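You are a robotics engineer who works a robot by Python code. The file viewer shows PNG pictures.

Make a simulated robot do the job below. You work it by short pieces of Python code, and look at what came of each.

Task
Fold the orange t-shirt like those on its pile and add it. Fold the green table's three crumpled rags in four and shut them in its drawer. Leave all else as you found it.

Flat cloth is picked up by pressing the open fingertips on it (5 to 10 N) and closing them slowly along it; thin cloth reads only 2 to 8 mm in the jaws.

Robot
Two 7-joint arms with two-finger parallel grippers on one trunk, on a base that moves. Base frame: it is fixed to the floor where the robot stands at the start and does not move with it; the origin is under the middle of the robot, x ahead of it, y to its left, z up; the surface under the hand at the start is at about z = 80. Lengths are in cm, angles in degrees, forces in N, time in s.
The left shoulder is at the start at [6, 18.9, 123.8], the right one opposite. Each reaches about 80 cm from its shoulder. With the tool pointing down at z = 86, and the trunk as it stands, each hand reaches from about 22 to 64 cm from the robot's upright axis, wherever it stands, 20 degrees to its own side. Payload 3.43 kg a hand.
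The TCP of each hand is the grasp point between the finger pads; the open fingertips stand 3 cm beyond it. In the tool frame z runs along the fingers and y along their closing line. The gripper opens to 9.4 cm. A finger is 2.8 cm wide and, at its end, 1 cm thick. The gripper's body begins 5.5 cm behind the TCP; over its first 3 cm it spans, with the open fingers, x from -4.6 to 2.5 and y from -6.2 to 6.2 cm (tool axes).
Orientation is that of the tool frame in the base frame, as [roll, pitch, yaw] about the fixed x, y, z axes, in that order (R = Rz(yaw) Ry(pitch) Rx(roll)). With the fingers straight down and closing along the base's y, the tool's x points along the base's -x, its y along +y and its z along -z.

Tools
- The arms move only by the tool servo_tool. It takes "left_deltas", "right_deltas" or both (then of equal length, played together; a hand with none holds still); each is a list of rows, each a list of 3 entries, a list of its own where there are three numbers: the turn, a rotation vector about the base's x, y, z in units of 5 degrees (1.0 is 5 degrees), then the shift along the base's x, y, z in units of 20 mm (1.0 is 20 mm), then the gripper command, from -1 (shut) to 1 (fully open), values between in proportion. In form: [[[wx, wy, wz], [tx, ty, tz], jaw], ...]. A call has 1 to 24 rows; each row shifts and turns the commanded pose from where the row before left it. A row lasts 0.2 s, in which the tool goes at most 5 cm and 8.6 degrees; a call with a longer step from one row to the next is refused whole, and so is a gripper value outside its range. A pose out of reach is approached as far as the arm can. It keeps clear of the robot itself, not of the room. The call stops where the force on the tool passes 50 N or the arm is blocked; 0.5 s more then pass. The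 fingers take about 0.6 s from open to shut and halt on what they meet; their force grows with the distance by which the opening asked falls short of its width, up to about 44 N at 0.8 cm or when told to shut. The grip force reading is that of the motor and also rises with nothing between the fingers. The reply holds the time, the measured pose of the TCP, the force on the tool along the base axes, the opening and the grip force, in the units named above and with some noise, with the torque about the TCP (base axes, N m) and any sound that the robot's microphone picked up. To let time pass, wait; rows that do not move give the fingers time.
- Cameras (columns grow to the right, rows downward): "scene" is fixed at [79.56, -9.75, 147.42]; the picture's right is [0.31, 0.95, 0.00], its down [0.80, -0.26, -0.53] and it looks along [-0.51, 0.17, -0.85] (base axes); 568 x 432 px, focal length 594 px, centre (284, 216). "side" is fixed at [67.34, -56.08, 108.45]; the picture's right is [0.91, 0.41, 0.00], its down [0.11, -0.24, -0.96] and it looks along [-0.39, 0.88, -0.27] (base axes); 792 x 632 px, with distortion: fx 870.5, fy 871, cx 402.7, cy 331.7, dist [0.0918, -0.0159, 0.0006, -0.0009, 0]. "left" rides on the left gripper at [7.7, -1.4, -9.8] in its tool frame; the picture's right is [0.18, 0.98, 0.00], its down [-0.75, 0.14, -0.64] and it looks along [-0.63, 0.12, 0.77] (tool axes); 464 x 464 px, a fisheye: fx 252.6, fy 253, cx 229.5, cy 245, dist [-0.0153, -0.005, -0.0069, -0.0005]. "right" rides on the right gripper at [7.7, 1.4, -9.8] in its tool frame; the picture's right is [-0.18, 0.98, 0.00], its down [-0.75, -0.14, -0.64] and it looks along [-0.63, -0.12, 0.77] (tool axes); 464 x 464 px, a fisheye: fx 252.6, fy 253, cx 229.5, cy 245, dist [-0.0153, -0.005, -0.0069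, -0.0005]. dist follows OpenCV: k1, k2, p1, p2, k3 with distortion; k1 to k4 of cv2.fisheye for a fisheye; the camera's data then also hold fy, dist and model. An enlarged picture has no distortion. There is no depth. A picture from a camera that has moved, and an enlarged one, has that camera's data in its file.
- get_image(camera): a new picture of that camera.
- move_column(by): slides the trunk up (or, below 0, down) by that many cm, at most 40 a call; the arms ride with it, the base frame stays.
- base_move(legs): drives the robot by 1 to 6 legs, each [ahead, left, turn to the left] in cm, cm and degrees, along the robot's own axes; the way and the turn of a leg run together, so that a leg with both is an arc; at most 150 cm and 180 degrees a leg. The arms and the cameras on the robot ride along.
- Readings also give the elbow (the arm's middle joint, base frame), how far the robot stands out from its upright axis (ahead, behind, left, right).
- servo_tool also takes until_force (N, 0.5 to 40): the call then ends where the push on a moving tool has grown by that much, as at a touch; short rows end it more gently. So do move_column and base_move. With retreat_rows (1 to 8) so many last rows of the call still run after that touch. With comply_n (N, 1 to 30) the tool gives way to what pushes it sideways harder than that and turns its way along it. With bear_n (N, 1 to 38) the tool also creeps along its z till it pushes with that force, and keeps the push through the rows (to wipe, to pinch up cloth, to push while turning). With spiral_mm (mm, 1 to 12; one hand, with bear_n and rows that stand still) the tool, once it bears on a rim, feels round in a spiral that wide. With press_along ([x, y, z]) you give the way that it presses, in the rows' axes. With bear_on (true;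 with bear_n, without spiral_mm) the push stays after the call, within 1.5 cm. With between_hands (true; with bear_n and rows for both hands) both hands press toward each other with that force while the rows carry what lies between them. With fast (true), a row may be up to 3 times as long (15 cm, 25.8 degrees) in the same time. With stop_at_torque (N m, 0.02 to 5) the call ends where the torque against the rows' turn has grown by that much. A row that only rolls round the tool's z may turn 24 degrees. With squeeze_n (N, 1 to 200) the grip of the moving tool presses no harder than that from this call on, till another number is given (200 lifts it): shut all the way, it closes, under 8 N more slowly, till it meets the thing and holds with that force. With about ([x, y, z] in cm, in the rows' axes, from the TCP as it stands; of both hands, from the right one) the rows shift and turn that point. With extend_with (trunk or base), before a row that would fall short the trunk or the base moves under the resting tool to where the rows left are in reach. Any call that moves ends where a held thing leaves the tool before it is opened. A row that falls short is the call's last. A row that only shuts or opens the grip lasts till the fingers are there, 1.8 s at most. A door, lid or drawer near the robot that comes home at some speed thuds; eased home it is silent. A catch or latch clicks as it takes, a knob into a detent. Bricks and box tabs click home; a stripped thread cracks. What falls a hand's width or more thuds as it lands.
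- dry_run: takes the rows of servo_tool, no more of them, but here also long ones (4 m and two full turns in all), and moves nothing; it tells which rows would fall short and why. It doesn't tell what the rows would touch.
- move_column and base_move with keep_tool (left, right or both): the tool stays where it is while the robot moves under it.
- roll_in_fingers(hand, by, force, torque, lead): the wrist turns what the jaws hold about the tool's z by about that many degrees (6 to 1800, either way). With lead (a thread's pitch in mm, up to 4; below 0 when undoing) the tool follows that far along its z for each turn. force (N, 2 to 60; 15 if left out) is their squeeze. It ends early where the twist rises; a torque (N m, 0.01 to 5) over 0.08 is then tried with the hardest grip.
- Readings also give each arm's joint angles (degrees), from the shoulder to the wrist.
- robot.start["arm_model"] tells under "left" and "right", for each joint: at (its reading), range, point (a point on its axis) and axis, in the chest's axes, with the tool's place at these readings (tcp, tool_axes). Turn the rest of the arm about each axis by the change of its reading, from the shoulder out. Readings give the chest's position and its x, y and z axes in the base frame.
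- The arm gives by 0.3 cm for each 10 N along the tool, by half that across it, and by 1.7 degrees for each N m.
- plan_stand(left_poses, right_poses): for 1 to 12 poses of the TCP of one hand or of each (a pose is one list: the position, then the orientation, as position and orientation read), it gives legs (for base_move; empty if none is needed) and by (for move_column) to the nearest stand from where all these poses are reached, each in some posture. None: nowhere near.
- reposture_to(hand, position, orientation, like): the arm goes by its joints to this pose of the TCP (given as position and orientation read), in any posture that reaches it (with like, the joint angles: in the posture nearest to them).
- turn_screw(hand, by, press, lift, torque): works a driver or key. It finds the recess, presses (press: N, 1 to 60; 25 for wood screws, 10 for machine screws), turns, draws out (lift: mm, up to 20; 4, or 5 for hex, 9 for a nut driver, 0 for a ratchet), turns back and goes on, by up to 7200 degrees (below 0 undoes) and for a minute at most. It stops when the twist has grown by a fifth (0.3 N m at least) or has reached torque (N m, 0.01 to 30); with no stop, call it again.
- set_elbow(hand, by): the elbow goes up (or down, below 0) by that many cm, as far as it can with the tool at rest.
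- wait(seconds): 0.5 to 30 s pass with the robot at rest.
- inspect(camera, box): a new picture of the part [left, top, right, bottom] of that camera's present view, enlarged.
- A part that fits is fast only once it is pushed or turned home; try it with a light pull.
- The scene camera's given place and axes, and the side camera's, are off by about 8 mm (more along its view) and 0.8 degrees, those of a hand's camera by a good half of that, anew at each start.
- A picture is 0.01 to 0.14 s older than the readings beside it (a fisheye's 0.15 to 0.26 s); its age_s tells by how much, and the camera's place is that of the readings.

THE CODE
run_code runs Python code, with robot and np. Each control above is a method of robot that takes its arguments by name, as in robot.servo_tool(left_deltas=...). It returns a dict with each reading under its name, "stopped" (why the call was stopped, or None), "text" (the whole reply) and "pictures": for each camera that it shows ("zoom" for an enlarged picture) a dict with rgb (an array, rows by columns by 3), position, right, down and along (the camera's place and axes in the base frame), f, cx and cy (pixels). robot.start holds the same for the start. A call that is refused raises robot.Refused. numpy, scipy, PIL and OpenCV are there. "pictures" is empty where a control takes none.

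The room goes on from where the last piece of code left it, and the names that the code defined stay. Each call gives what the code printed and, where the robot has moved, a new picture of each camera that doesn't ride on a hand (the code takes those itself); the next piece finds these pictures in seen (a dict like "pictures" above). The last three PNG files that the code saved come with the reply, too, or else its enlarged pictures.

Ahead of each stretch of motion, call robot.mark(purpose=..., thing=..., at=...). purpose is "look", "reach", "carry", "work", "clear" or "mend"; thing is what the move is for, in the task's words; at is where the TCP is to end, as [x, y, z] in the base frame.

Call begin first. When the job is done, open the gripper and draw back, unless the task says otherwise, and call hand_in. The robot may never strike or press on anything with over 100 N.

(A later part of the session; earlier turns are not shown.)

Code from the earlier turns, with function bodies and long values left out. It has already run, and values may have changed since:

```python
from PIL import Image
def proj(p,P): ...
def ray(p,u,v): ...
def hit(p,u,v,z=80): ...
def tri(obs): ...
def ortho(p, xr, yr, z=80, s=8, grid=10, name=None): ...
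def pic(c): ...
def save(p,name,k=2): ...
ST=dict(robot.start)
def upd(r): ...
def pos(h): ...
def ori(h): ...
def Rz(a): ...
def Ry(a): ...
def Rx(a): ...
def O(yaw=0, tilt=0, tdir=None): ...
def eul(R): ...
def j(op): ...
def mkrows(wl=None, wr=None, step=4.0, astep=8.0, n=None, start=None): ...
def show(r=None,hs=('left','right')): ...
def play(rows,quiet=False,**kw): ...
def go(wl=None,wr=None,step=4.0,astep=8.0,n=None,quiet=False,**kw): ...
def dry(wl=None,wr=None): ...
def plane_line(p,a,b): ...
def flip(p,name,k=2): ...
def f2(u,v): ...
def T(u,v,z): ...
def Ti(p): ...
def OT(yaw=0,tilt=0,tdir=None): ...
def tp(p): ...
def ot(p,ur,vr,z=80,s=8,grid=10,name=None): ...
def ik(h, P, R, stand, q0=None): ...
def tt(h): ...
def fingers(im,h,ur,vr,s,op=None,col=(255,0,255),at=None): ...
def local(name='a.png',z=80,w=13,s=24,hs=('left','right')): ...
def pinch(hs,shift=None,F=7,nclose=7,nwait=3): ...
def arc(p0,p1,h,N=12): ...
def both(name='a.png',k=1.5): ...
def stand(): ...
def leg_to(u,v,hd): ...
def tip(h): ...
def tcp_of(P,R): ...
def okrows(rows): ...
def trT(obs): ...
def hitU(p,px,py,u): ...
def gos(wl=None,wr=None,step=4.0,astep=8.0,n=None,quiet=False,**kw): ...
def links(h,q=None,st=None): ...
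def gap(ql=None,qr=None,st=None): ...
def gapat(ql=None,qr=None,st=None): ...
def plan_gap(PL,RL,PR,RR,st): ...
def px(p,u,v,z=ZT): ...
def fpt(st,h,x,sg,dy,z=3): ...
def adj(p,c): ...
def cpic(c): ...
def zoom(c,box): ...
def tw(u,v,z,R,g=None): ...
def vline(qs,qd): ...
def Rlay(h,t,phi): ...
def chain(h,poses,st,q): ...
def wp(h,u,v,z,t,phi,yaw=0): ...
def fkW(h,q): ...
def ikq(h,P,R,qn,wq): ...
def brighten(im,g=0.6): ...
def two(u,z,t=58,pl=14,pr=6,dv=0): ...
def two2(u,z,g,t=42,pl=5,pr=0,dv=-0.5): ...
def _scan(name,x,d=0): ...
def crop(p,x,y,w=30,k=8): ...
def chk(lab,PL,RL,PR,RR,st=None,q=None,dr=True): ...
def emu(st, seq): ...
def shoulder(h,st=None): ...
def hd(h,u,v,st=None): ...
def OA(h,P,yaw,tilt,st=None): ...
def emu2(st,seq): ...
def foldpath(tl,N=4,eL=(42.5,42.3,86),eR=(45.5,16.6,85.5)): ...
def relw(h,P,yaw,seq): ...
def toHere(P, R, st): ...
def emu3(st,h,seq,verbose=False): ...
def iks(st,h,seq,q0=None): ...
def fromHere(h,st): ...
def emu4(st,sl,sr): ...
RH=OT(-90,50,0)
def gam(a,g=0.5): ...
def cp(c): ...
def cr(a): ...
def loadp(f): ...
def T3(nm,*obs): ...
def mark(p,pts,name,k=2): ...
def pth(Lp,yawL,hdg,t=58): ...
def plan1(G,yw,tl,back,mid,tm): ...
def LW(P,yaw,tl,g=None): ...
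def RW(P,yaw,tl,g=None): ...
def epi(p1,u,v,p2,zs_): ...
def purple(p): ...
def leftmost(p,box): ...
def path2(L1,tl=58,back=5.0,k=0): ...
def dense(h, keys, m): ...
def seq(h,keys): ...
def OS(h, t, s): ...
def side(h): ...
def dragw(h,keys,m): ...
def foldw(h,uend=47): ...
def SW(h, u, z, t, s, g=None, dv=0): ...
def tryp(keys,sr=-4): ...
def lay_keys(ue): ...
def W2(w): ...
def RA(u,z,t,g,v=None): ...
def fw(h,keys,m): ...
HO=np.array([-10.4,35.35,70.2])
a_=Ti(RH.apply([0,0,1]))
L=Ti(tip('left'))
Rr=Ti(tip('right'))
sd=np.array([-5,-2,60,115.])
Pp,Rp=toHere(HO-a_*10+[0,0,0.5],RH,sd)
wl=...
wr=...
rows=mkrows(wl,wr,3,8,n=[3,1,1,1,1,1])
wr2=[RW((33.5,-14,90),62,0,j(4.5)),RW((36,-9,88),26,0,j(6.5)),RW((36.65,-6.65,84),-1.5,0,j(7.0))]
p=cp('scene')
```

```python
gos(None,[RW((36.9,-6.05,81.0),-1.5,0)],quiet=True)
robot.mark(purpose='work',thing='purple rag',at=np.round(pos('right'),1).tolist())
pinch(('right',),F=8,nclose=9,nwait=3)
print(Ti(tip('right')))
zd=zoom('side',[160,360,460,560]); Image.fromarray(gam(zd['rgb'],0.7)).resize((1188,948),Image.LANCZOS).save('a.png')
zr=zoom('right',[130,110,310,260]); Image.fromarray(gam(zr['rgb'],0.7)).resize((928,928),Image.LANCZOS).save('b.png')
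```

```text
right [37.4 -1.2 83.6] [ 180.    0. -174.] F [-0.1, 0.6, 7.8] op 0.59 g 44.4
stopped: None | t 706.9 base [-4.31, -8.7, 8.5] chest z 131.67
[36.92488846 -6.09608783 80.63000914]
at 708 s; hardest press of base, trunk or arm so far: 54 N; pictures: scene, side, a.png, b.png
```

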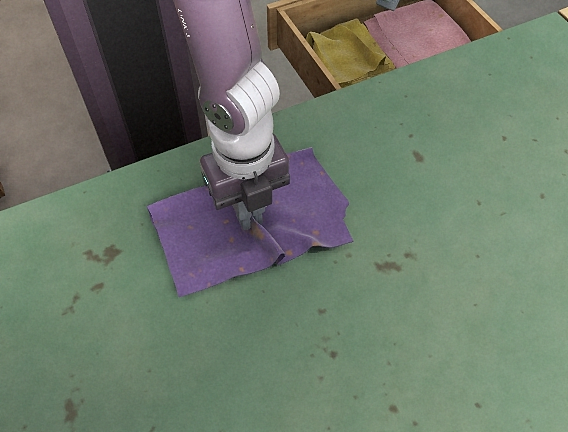

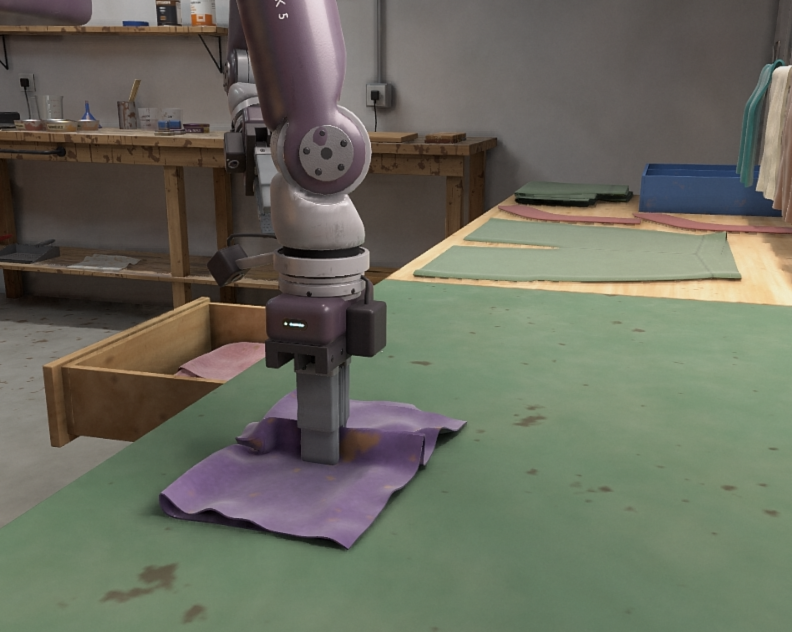

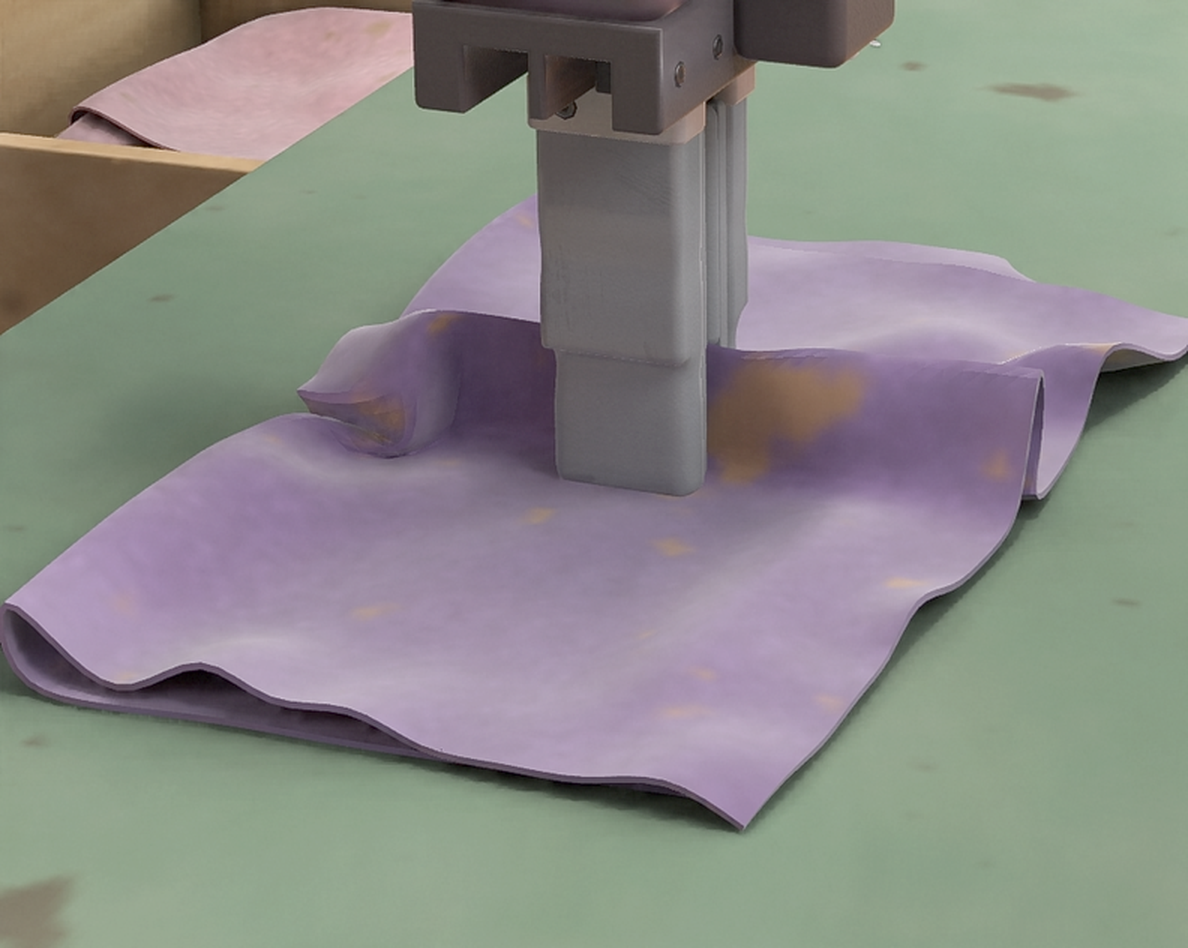

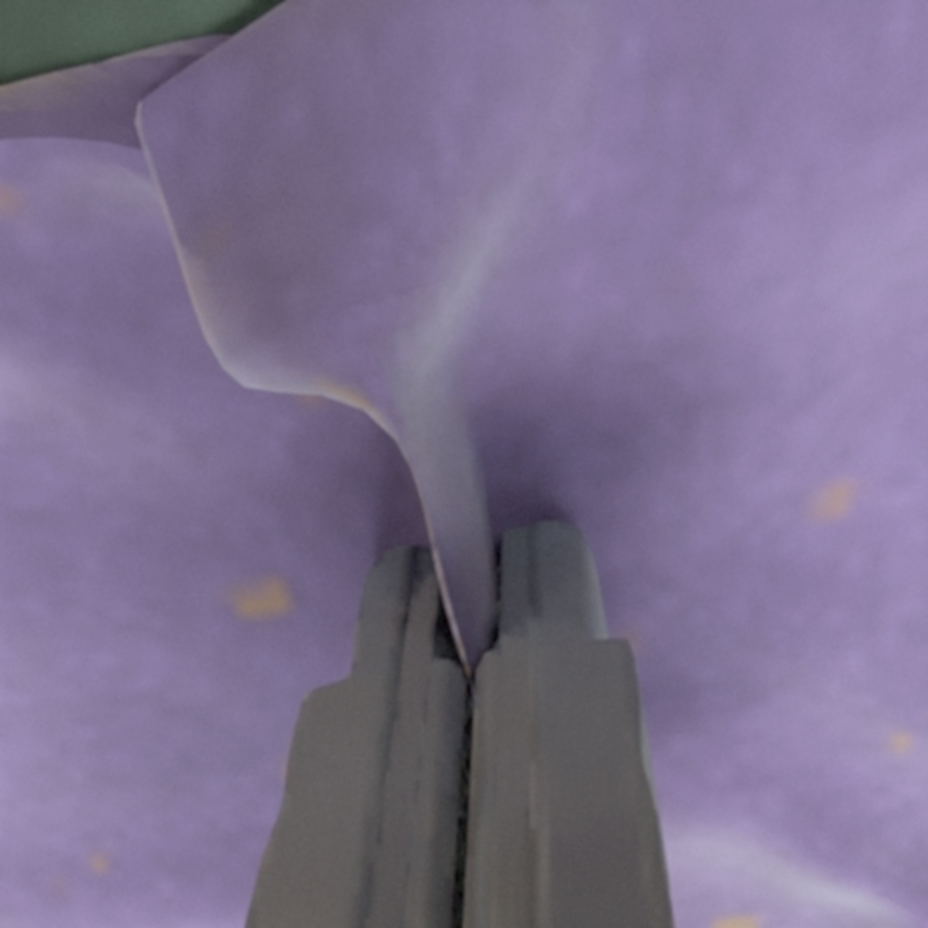

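```python
robot.mark(purpose='work',thing='purple rag',at=np.round(tcp_of(T(38.5,-5,95.5),OT(0)),1).tolist())
gos(None,[RW((36.9,-6.05,86),-1.5,0),RW((37.2,-6,92),-1.5,0),RW((38.5,-5,95.5),0,0)],step=2)
zd=zoom('side',[200,200,470,520]); Image.fromarray(gam(zd['rgb'],0.7)).resize((1188,948),Image.LANCZOS).save('a.png')
zs=zoom('scene',[180,120,360,290]); Image.fromarray(zs['rgb']).resize((1136,864),Image.LANCZOS).save('b.png'); both('c.png'); show(None,('right',))
```

```text
right [38.7  0.  98.2] [-180.   -0. -172.] F [-0.3, 0.3, -0.5] op 0.59 g 44.3
stopped: None | t 710.1 base [-4.31, -8.7, 8.5] chest z 131.66
right [38.7  0.  98.2] [-180.   -0. -172.] F [-0.3, 0.3, -0.5] op 0.59 g 44.3
at 712 s; hardest press of base, trunk or arm so far: 54 N; pictures: scene, side, a.png, b.png, c.png
```

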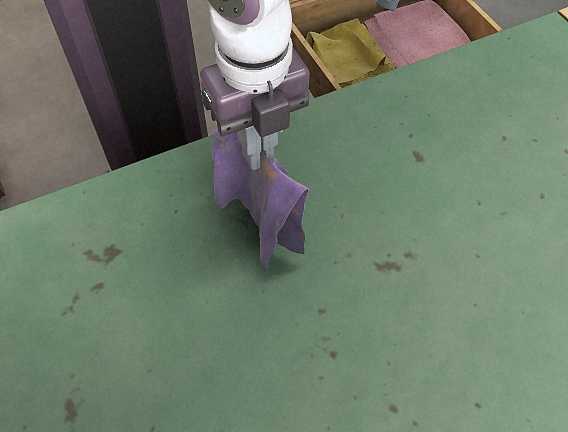

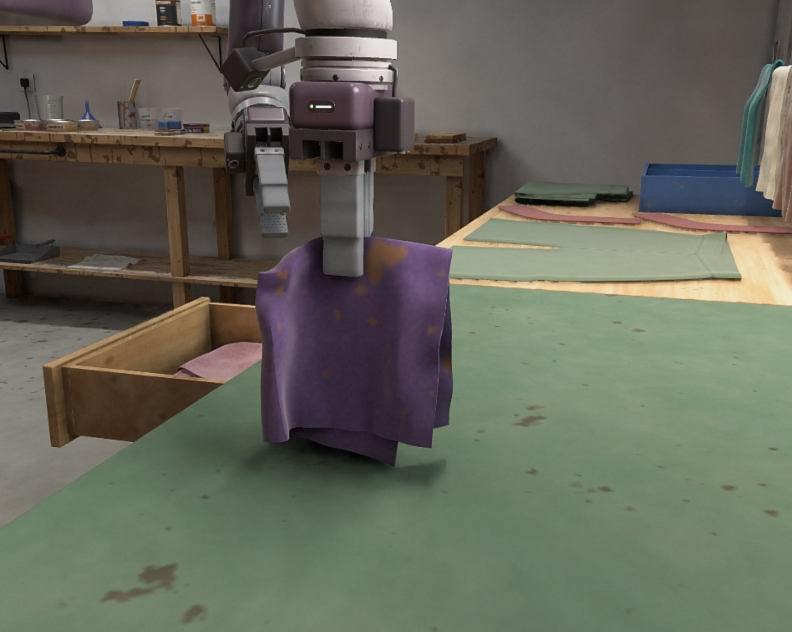

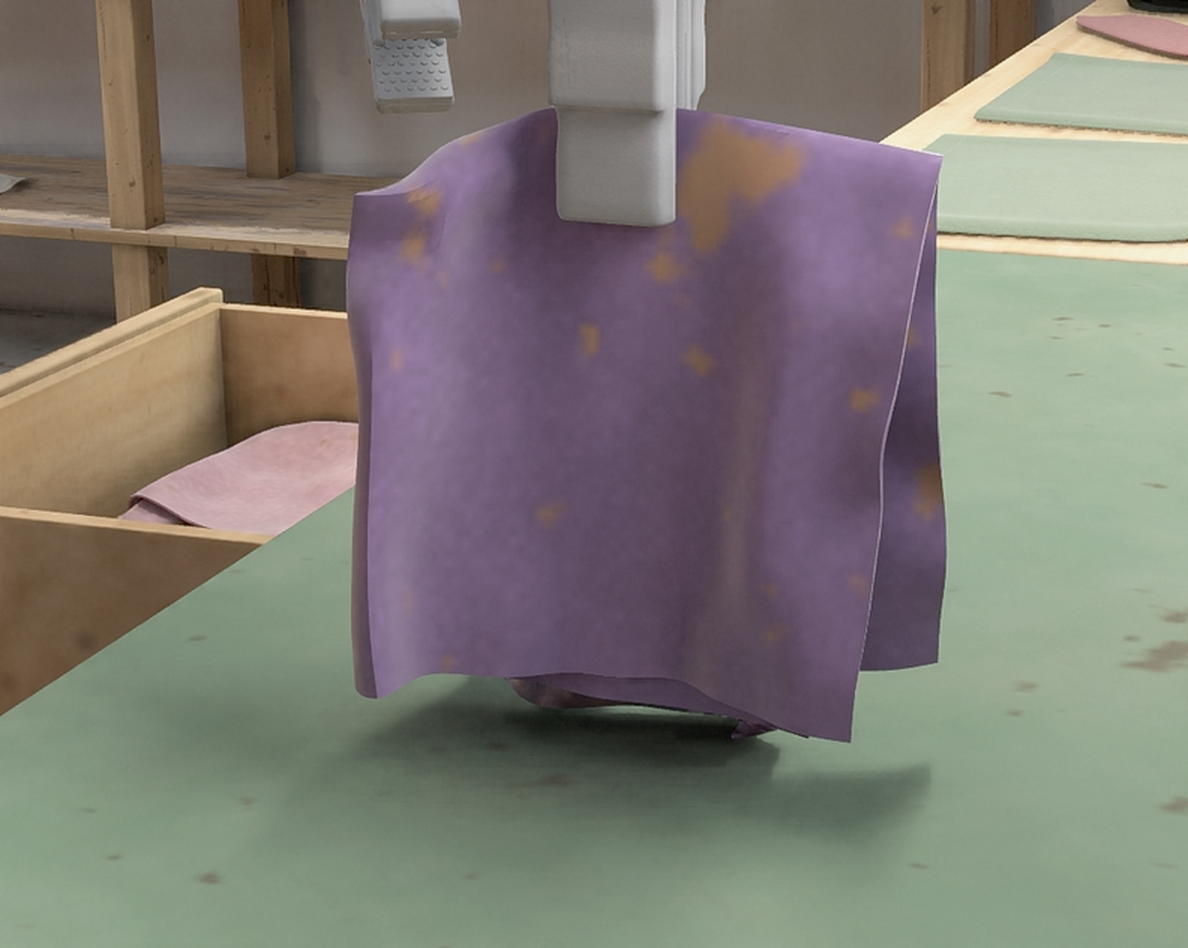

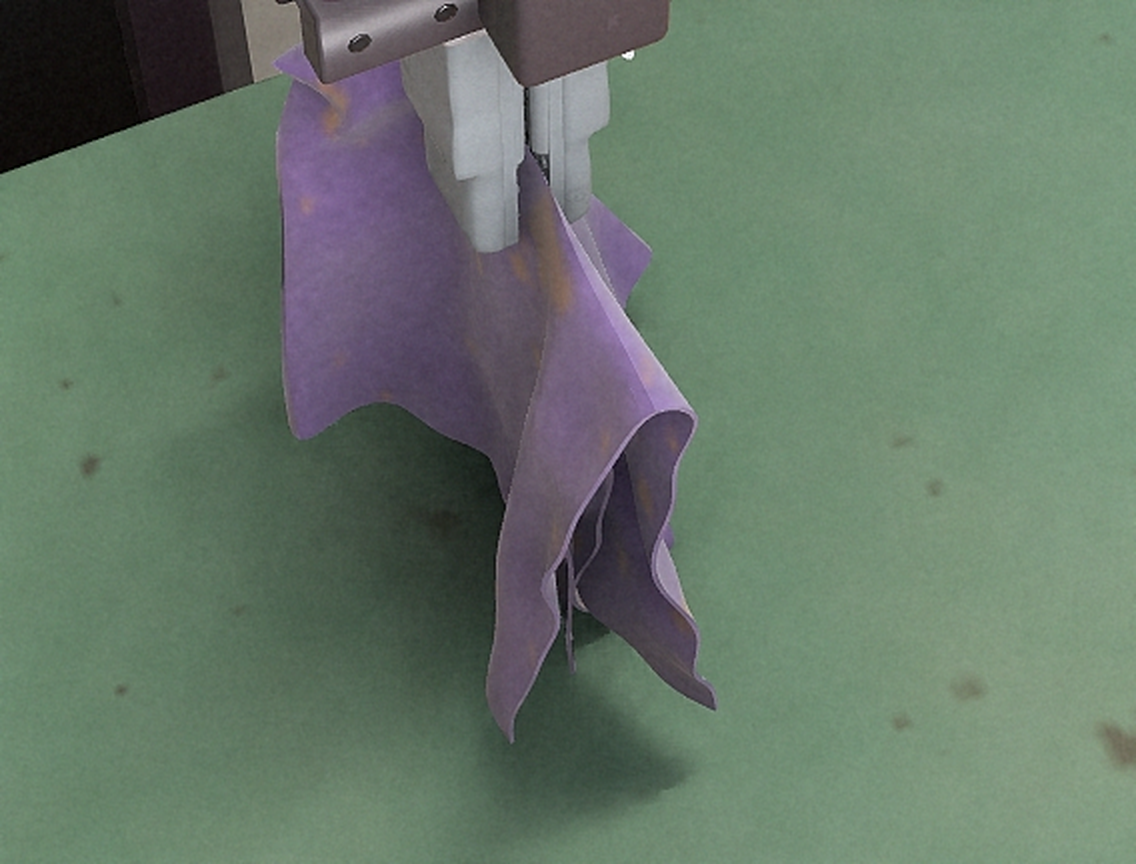

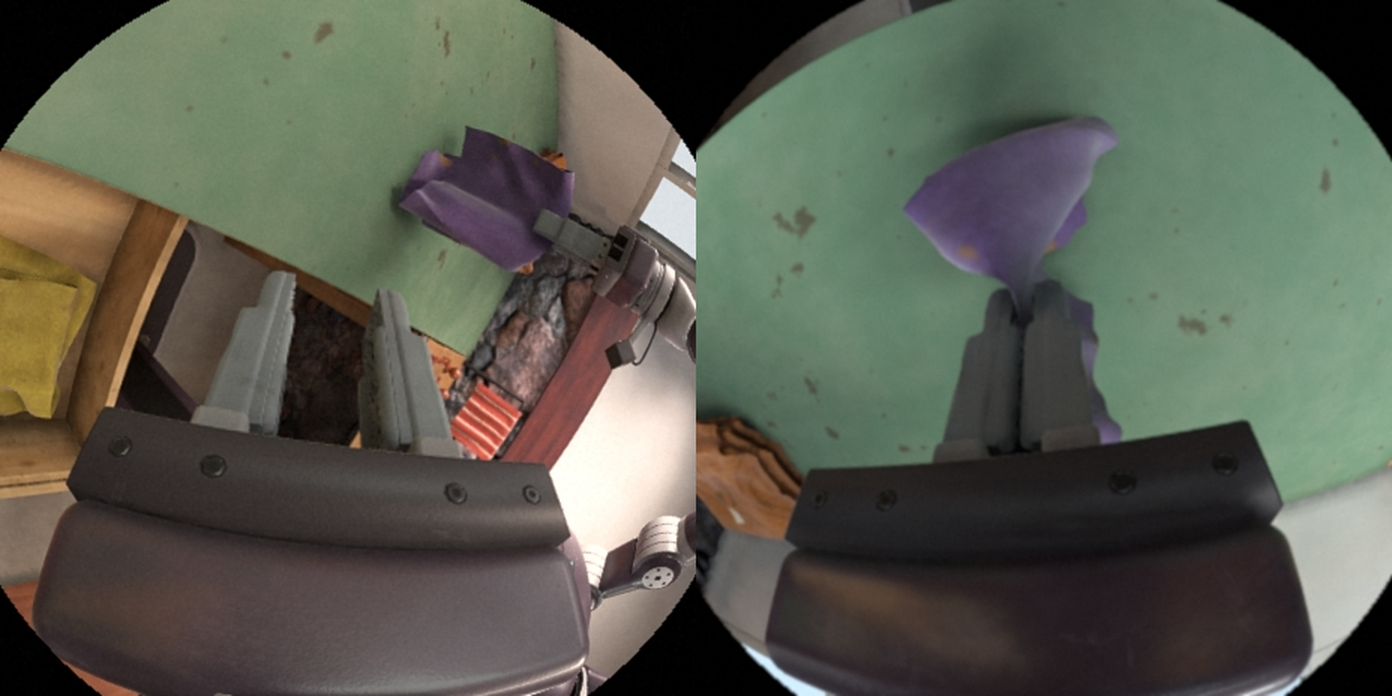

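```python
p0=pic('side')
wr=[RW((38.3,-3.5,92.9),1,0),RW((37.5,1,91.2),4,0),RW((36.5,5,89),8,0),RW((35,9.5,86),12,0),RW((34,13,83.3),14,0)]
robot.mark(purpose='work',thing='purple rag',at=np.round(wr[-1][0],1).tolist())
gos(None,wr,step=2.4)
Image.fromarray(gam(p0['rgb'][200:520,200:520],0.7)).resize((960,960),Image.LANCZOS).save('a.png')
print(ST['right_joint angles'],gap())
p=cp('scene'); ot(p,(18,54),(-12,26),z=80.8,s=24,grid=5,name='b.png'); both('c.png')
```

```text
right [32.1 17.4 86.3] [ 180.   -0. -158.] F [-0.1, -0.1, -0.2] op 0.59 g 44.2
stopped: None | t 717.4 base [-4.31, -8.7, 8.5] chest z 131.67
[-49.1, 101.3, -12.9, 52.2, 0.2, 39.4, 35.5] 19.1
at 718 s; hardest press of base, trunk or arm so far: 54 N; pictures: scene, side, a.png, b.png, c.png
```

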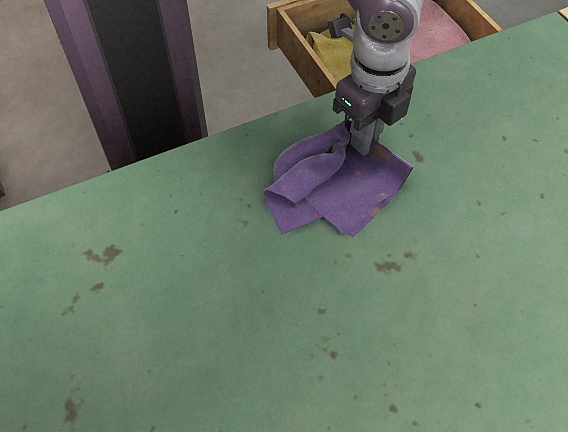

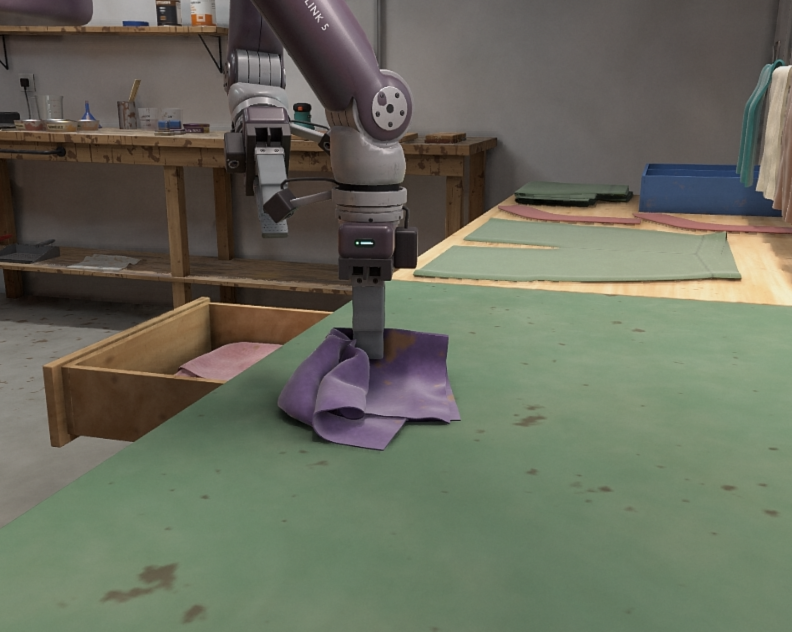

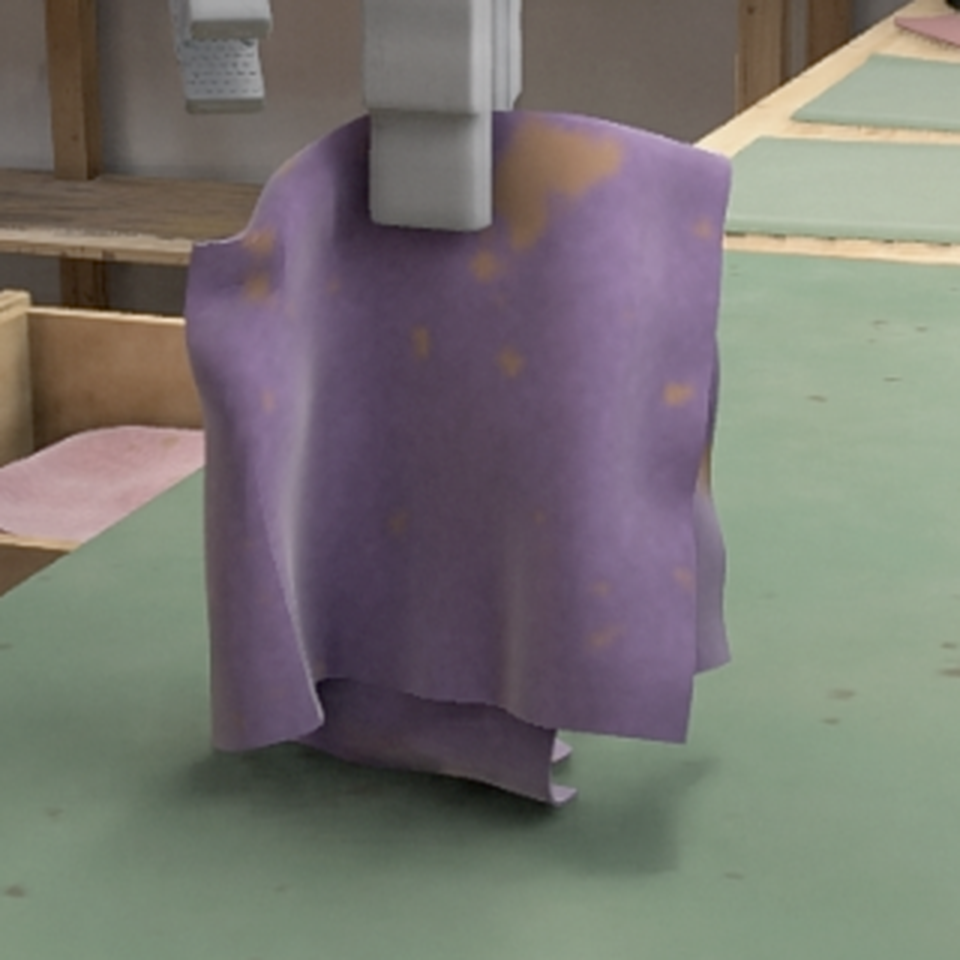

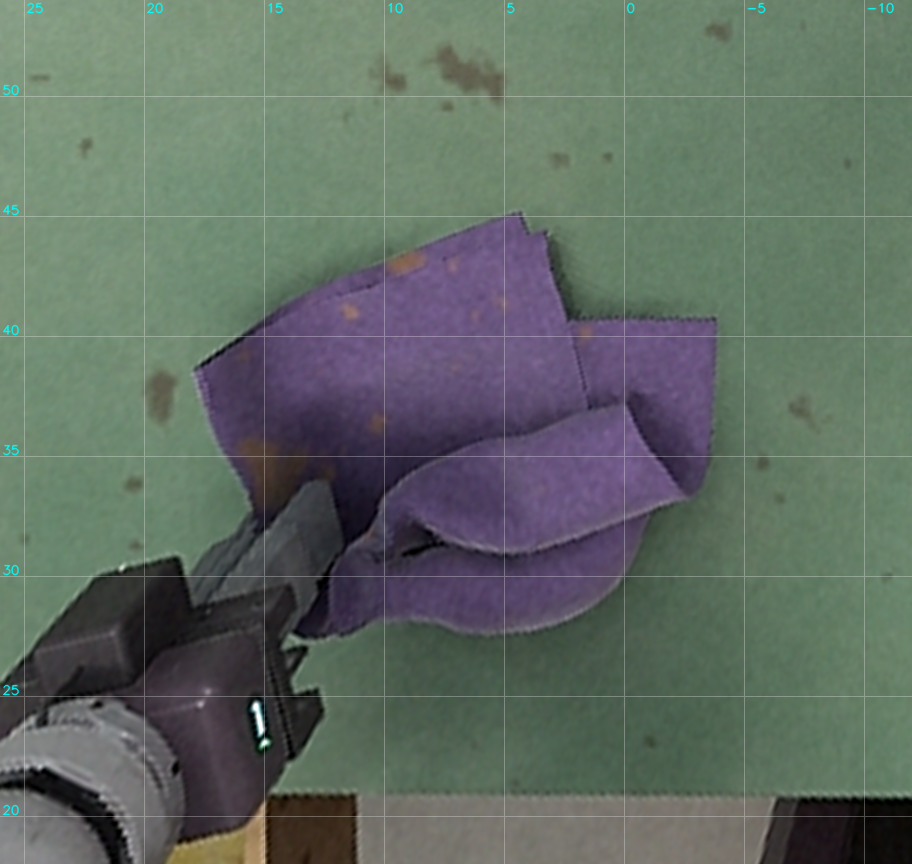

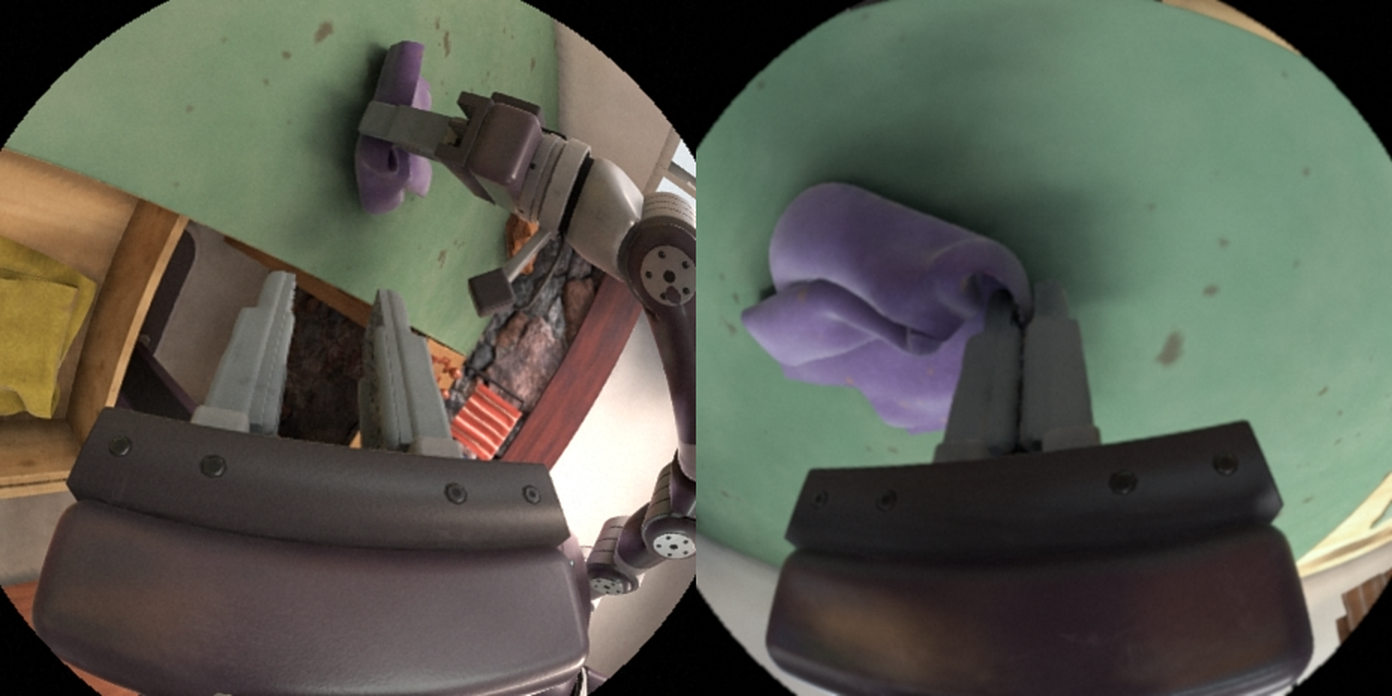

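```python
zs=zoom('scene',[255,120,425,250]); a=np.clip((zs['rgb'].astype(float)-25)*1.6,0,255).astype(np.uint8); Image.fromarray(a).resize((1136,864),Image.LANCZOS).save('a.png')
zd=zoom('side',[265,310,475,470]); Image.fromarray(gam(zd['rgb'],0.6)).resize((1188,948),Image.LANCZOS).save('b.png')
zd2=zoom('side',[320,380,470,460]); Image.fromarray(gam(zd2['rgb'],0.55)).resize((1188,948),Image.LANCZOS).save('c.png')
```

```text
at 722 s; hardest press of base, trunk or arm so far: 54 N; pictures: a.png, b.png, c.png
```

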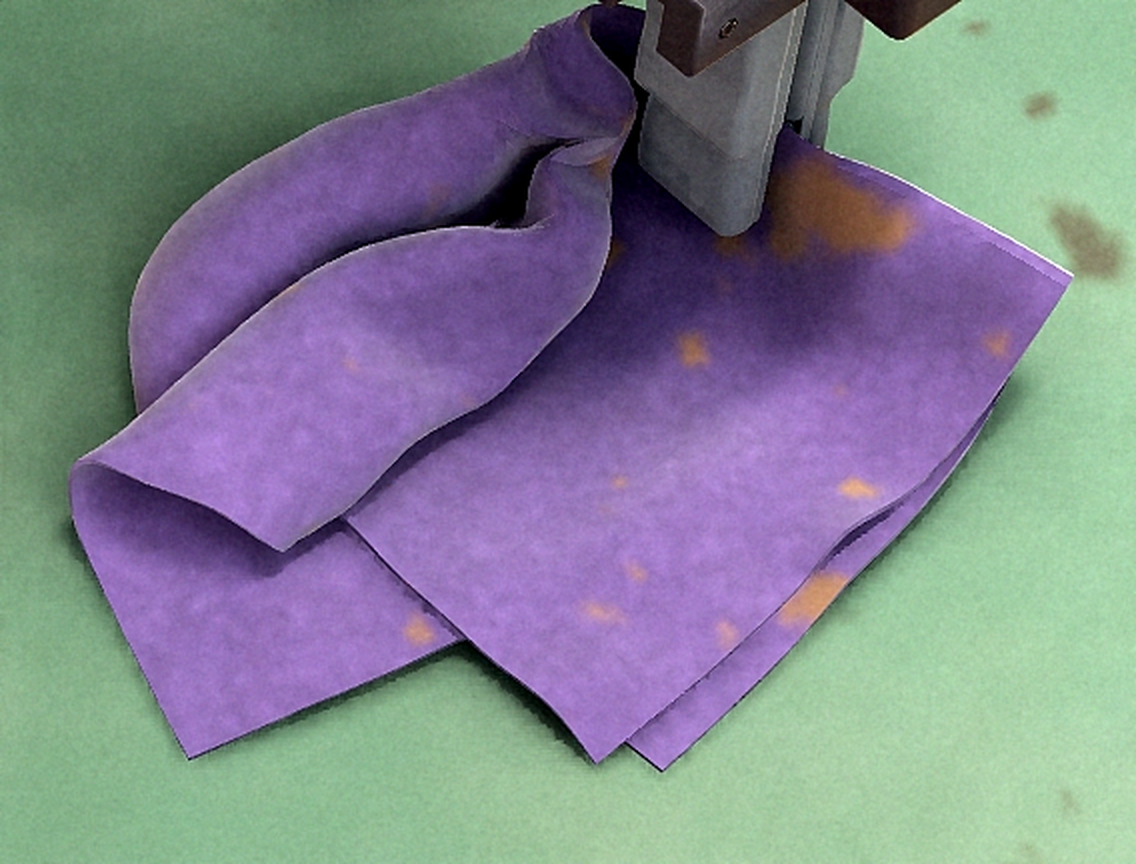

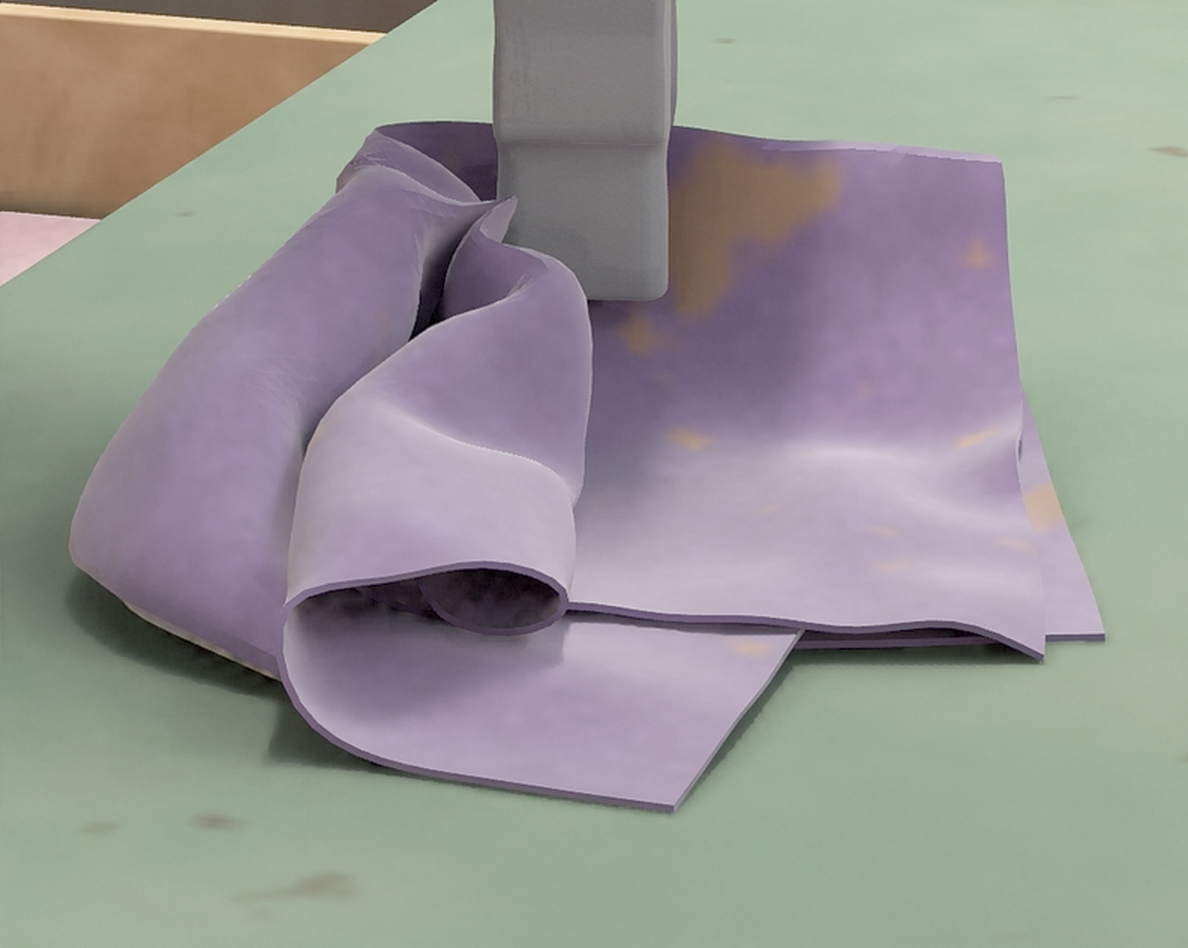

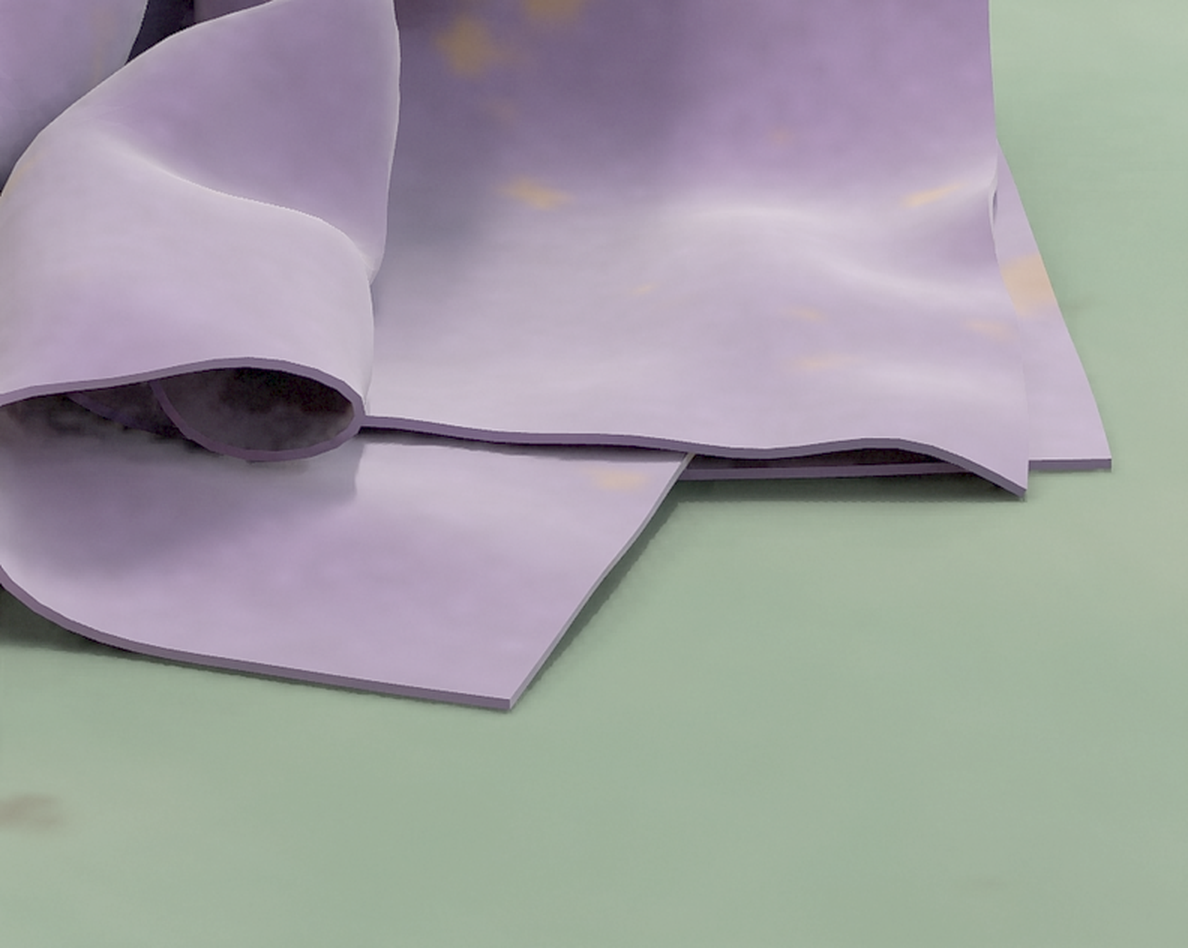

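```python
wr=[RW((34,13.2,83.5),14,0,j(2.6)),RW((34.2,13.2,88),13,0,j(3.2)),RW((38.5,3,89),4,0,j(4.4)),RW((40.6,-2.4,85.5),-2,0,j(4.8))]
robot.mark(purpose='mend',thing='purple rag',at=np.round(wr[-1][0],1).tolist())
gos(None,wr,step=3,n=[3,2,1,1])
local('b.png',z=80.45,w=11,s=40,hs=('right',)); p=cp('scene'); ot(p,(22,52),(-12,22),z=80.45,s=26,grid=2,name='a.png')
```

```text
right [40.6  2.9 88.5] [-180.   -0. -174.] F [-0.1, 0.1, -0.1] op 4.7 g 0.1
stopped: None | t 725.9 base [-4.31, -8.7, 8.5] chest z 131.68
at 726 s; hardest press of base, trunk or arm so far: 54 N; pictures: scene, side, b.png, a.png
```

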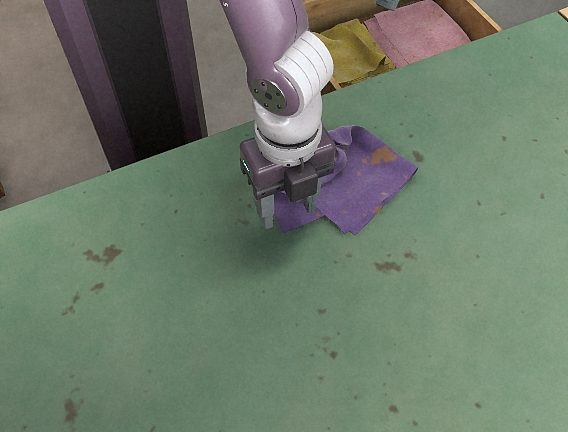

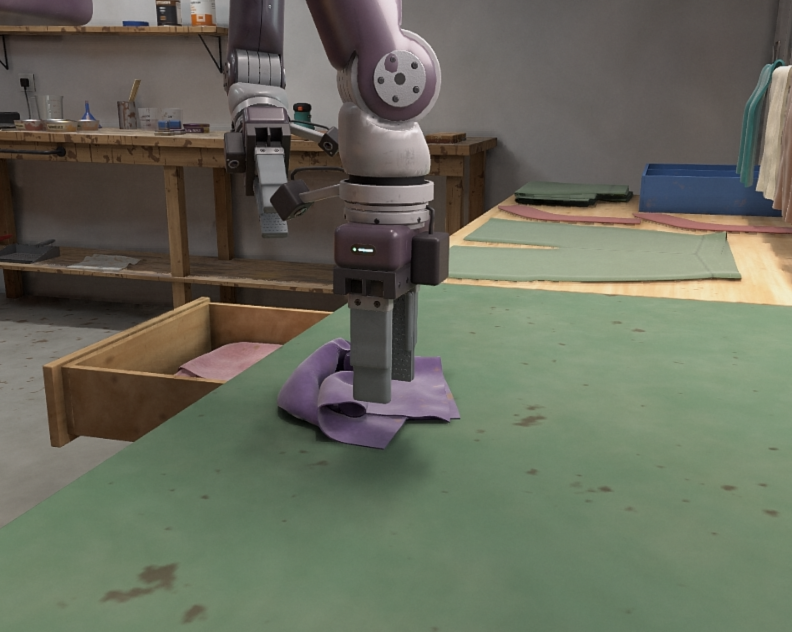

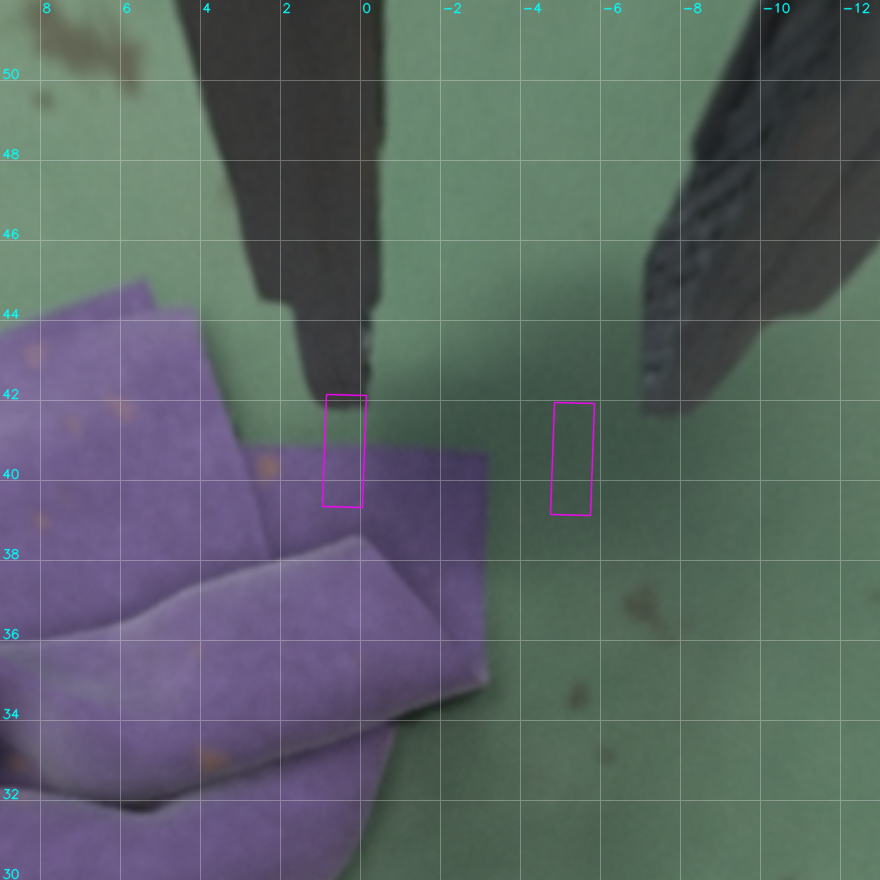

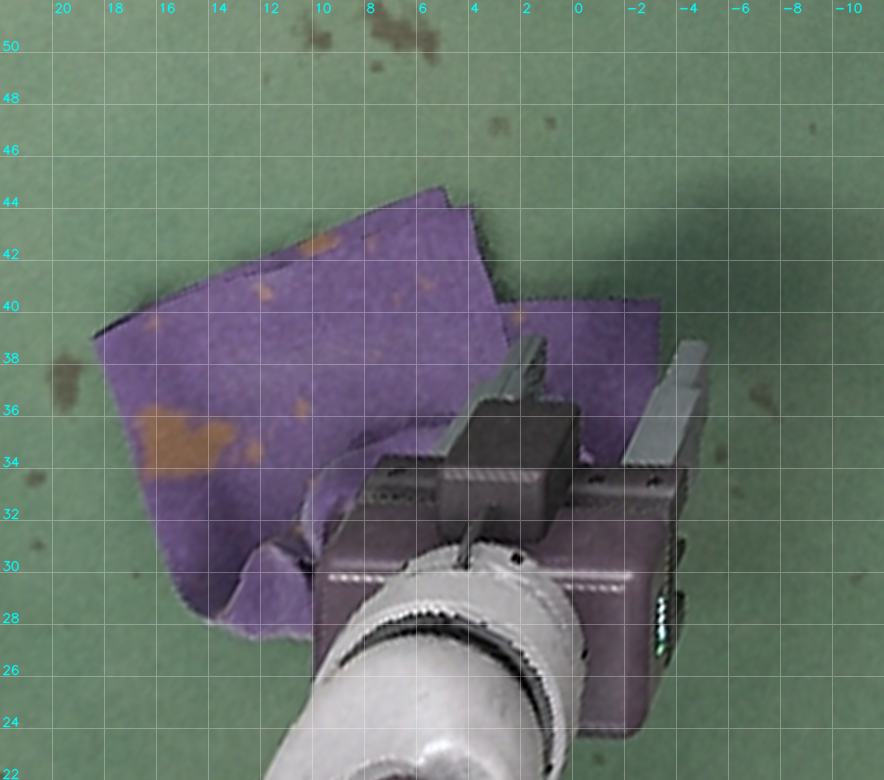

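```python
wr=[RW((39.9,-0.6,83),-1,0,j(4.05)),RW((39.85,-0.5,80.9),-1,0)]
robot.mark(purpose='mend',thing='purple rag',at=np.round(wr[-1][0],1).tolist())
gos(None,wr,step=1.6,n=[2,2])
local('b.png',z=80.45,w=7,s=60,hs=('right',))
zd=zoom('side',[310,370,470,470]); Image.fromarray(gam(zd['rgb'],0.6)).save('a.png')
```

```text
right [39.6  4.7 84. ] [ 180.   -0. -174.] F [-0.1, -0.7, 2.9] op 4.0 g 0.0
stopped: None | t 727.2 base [-4.31, -8.7, 8.5] chest z 131.69
at 727 s; hardest press of base, trunk or arm so far: 54 N; pictures: scene, side, b.png, a.png
```

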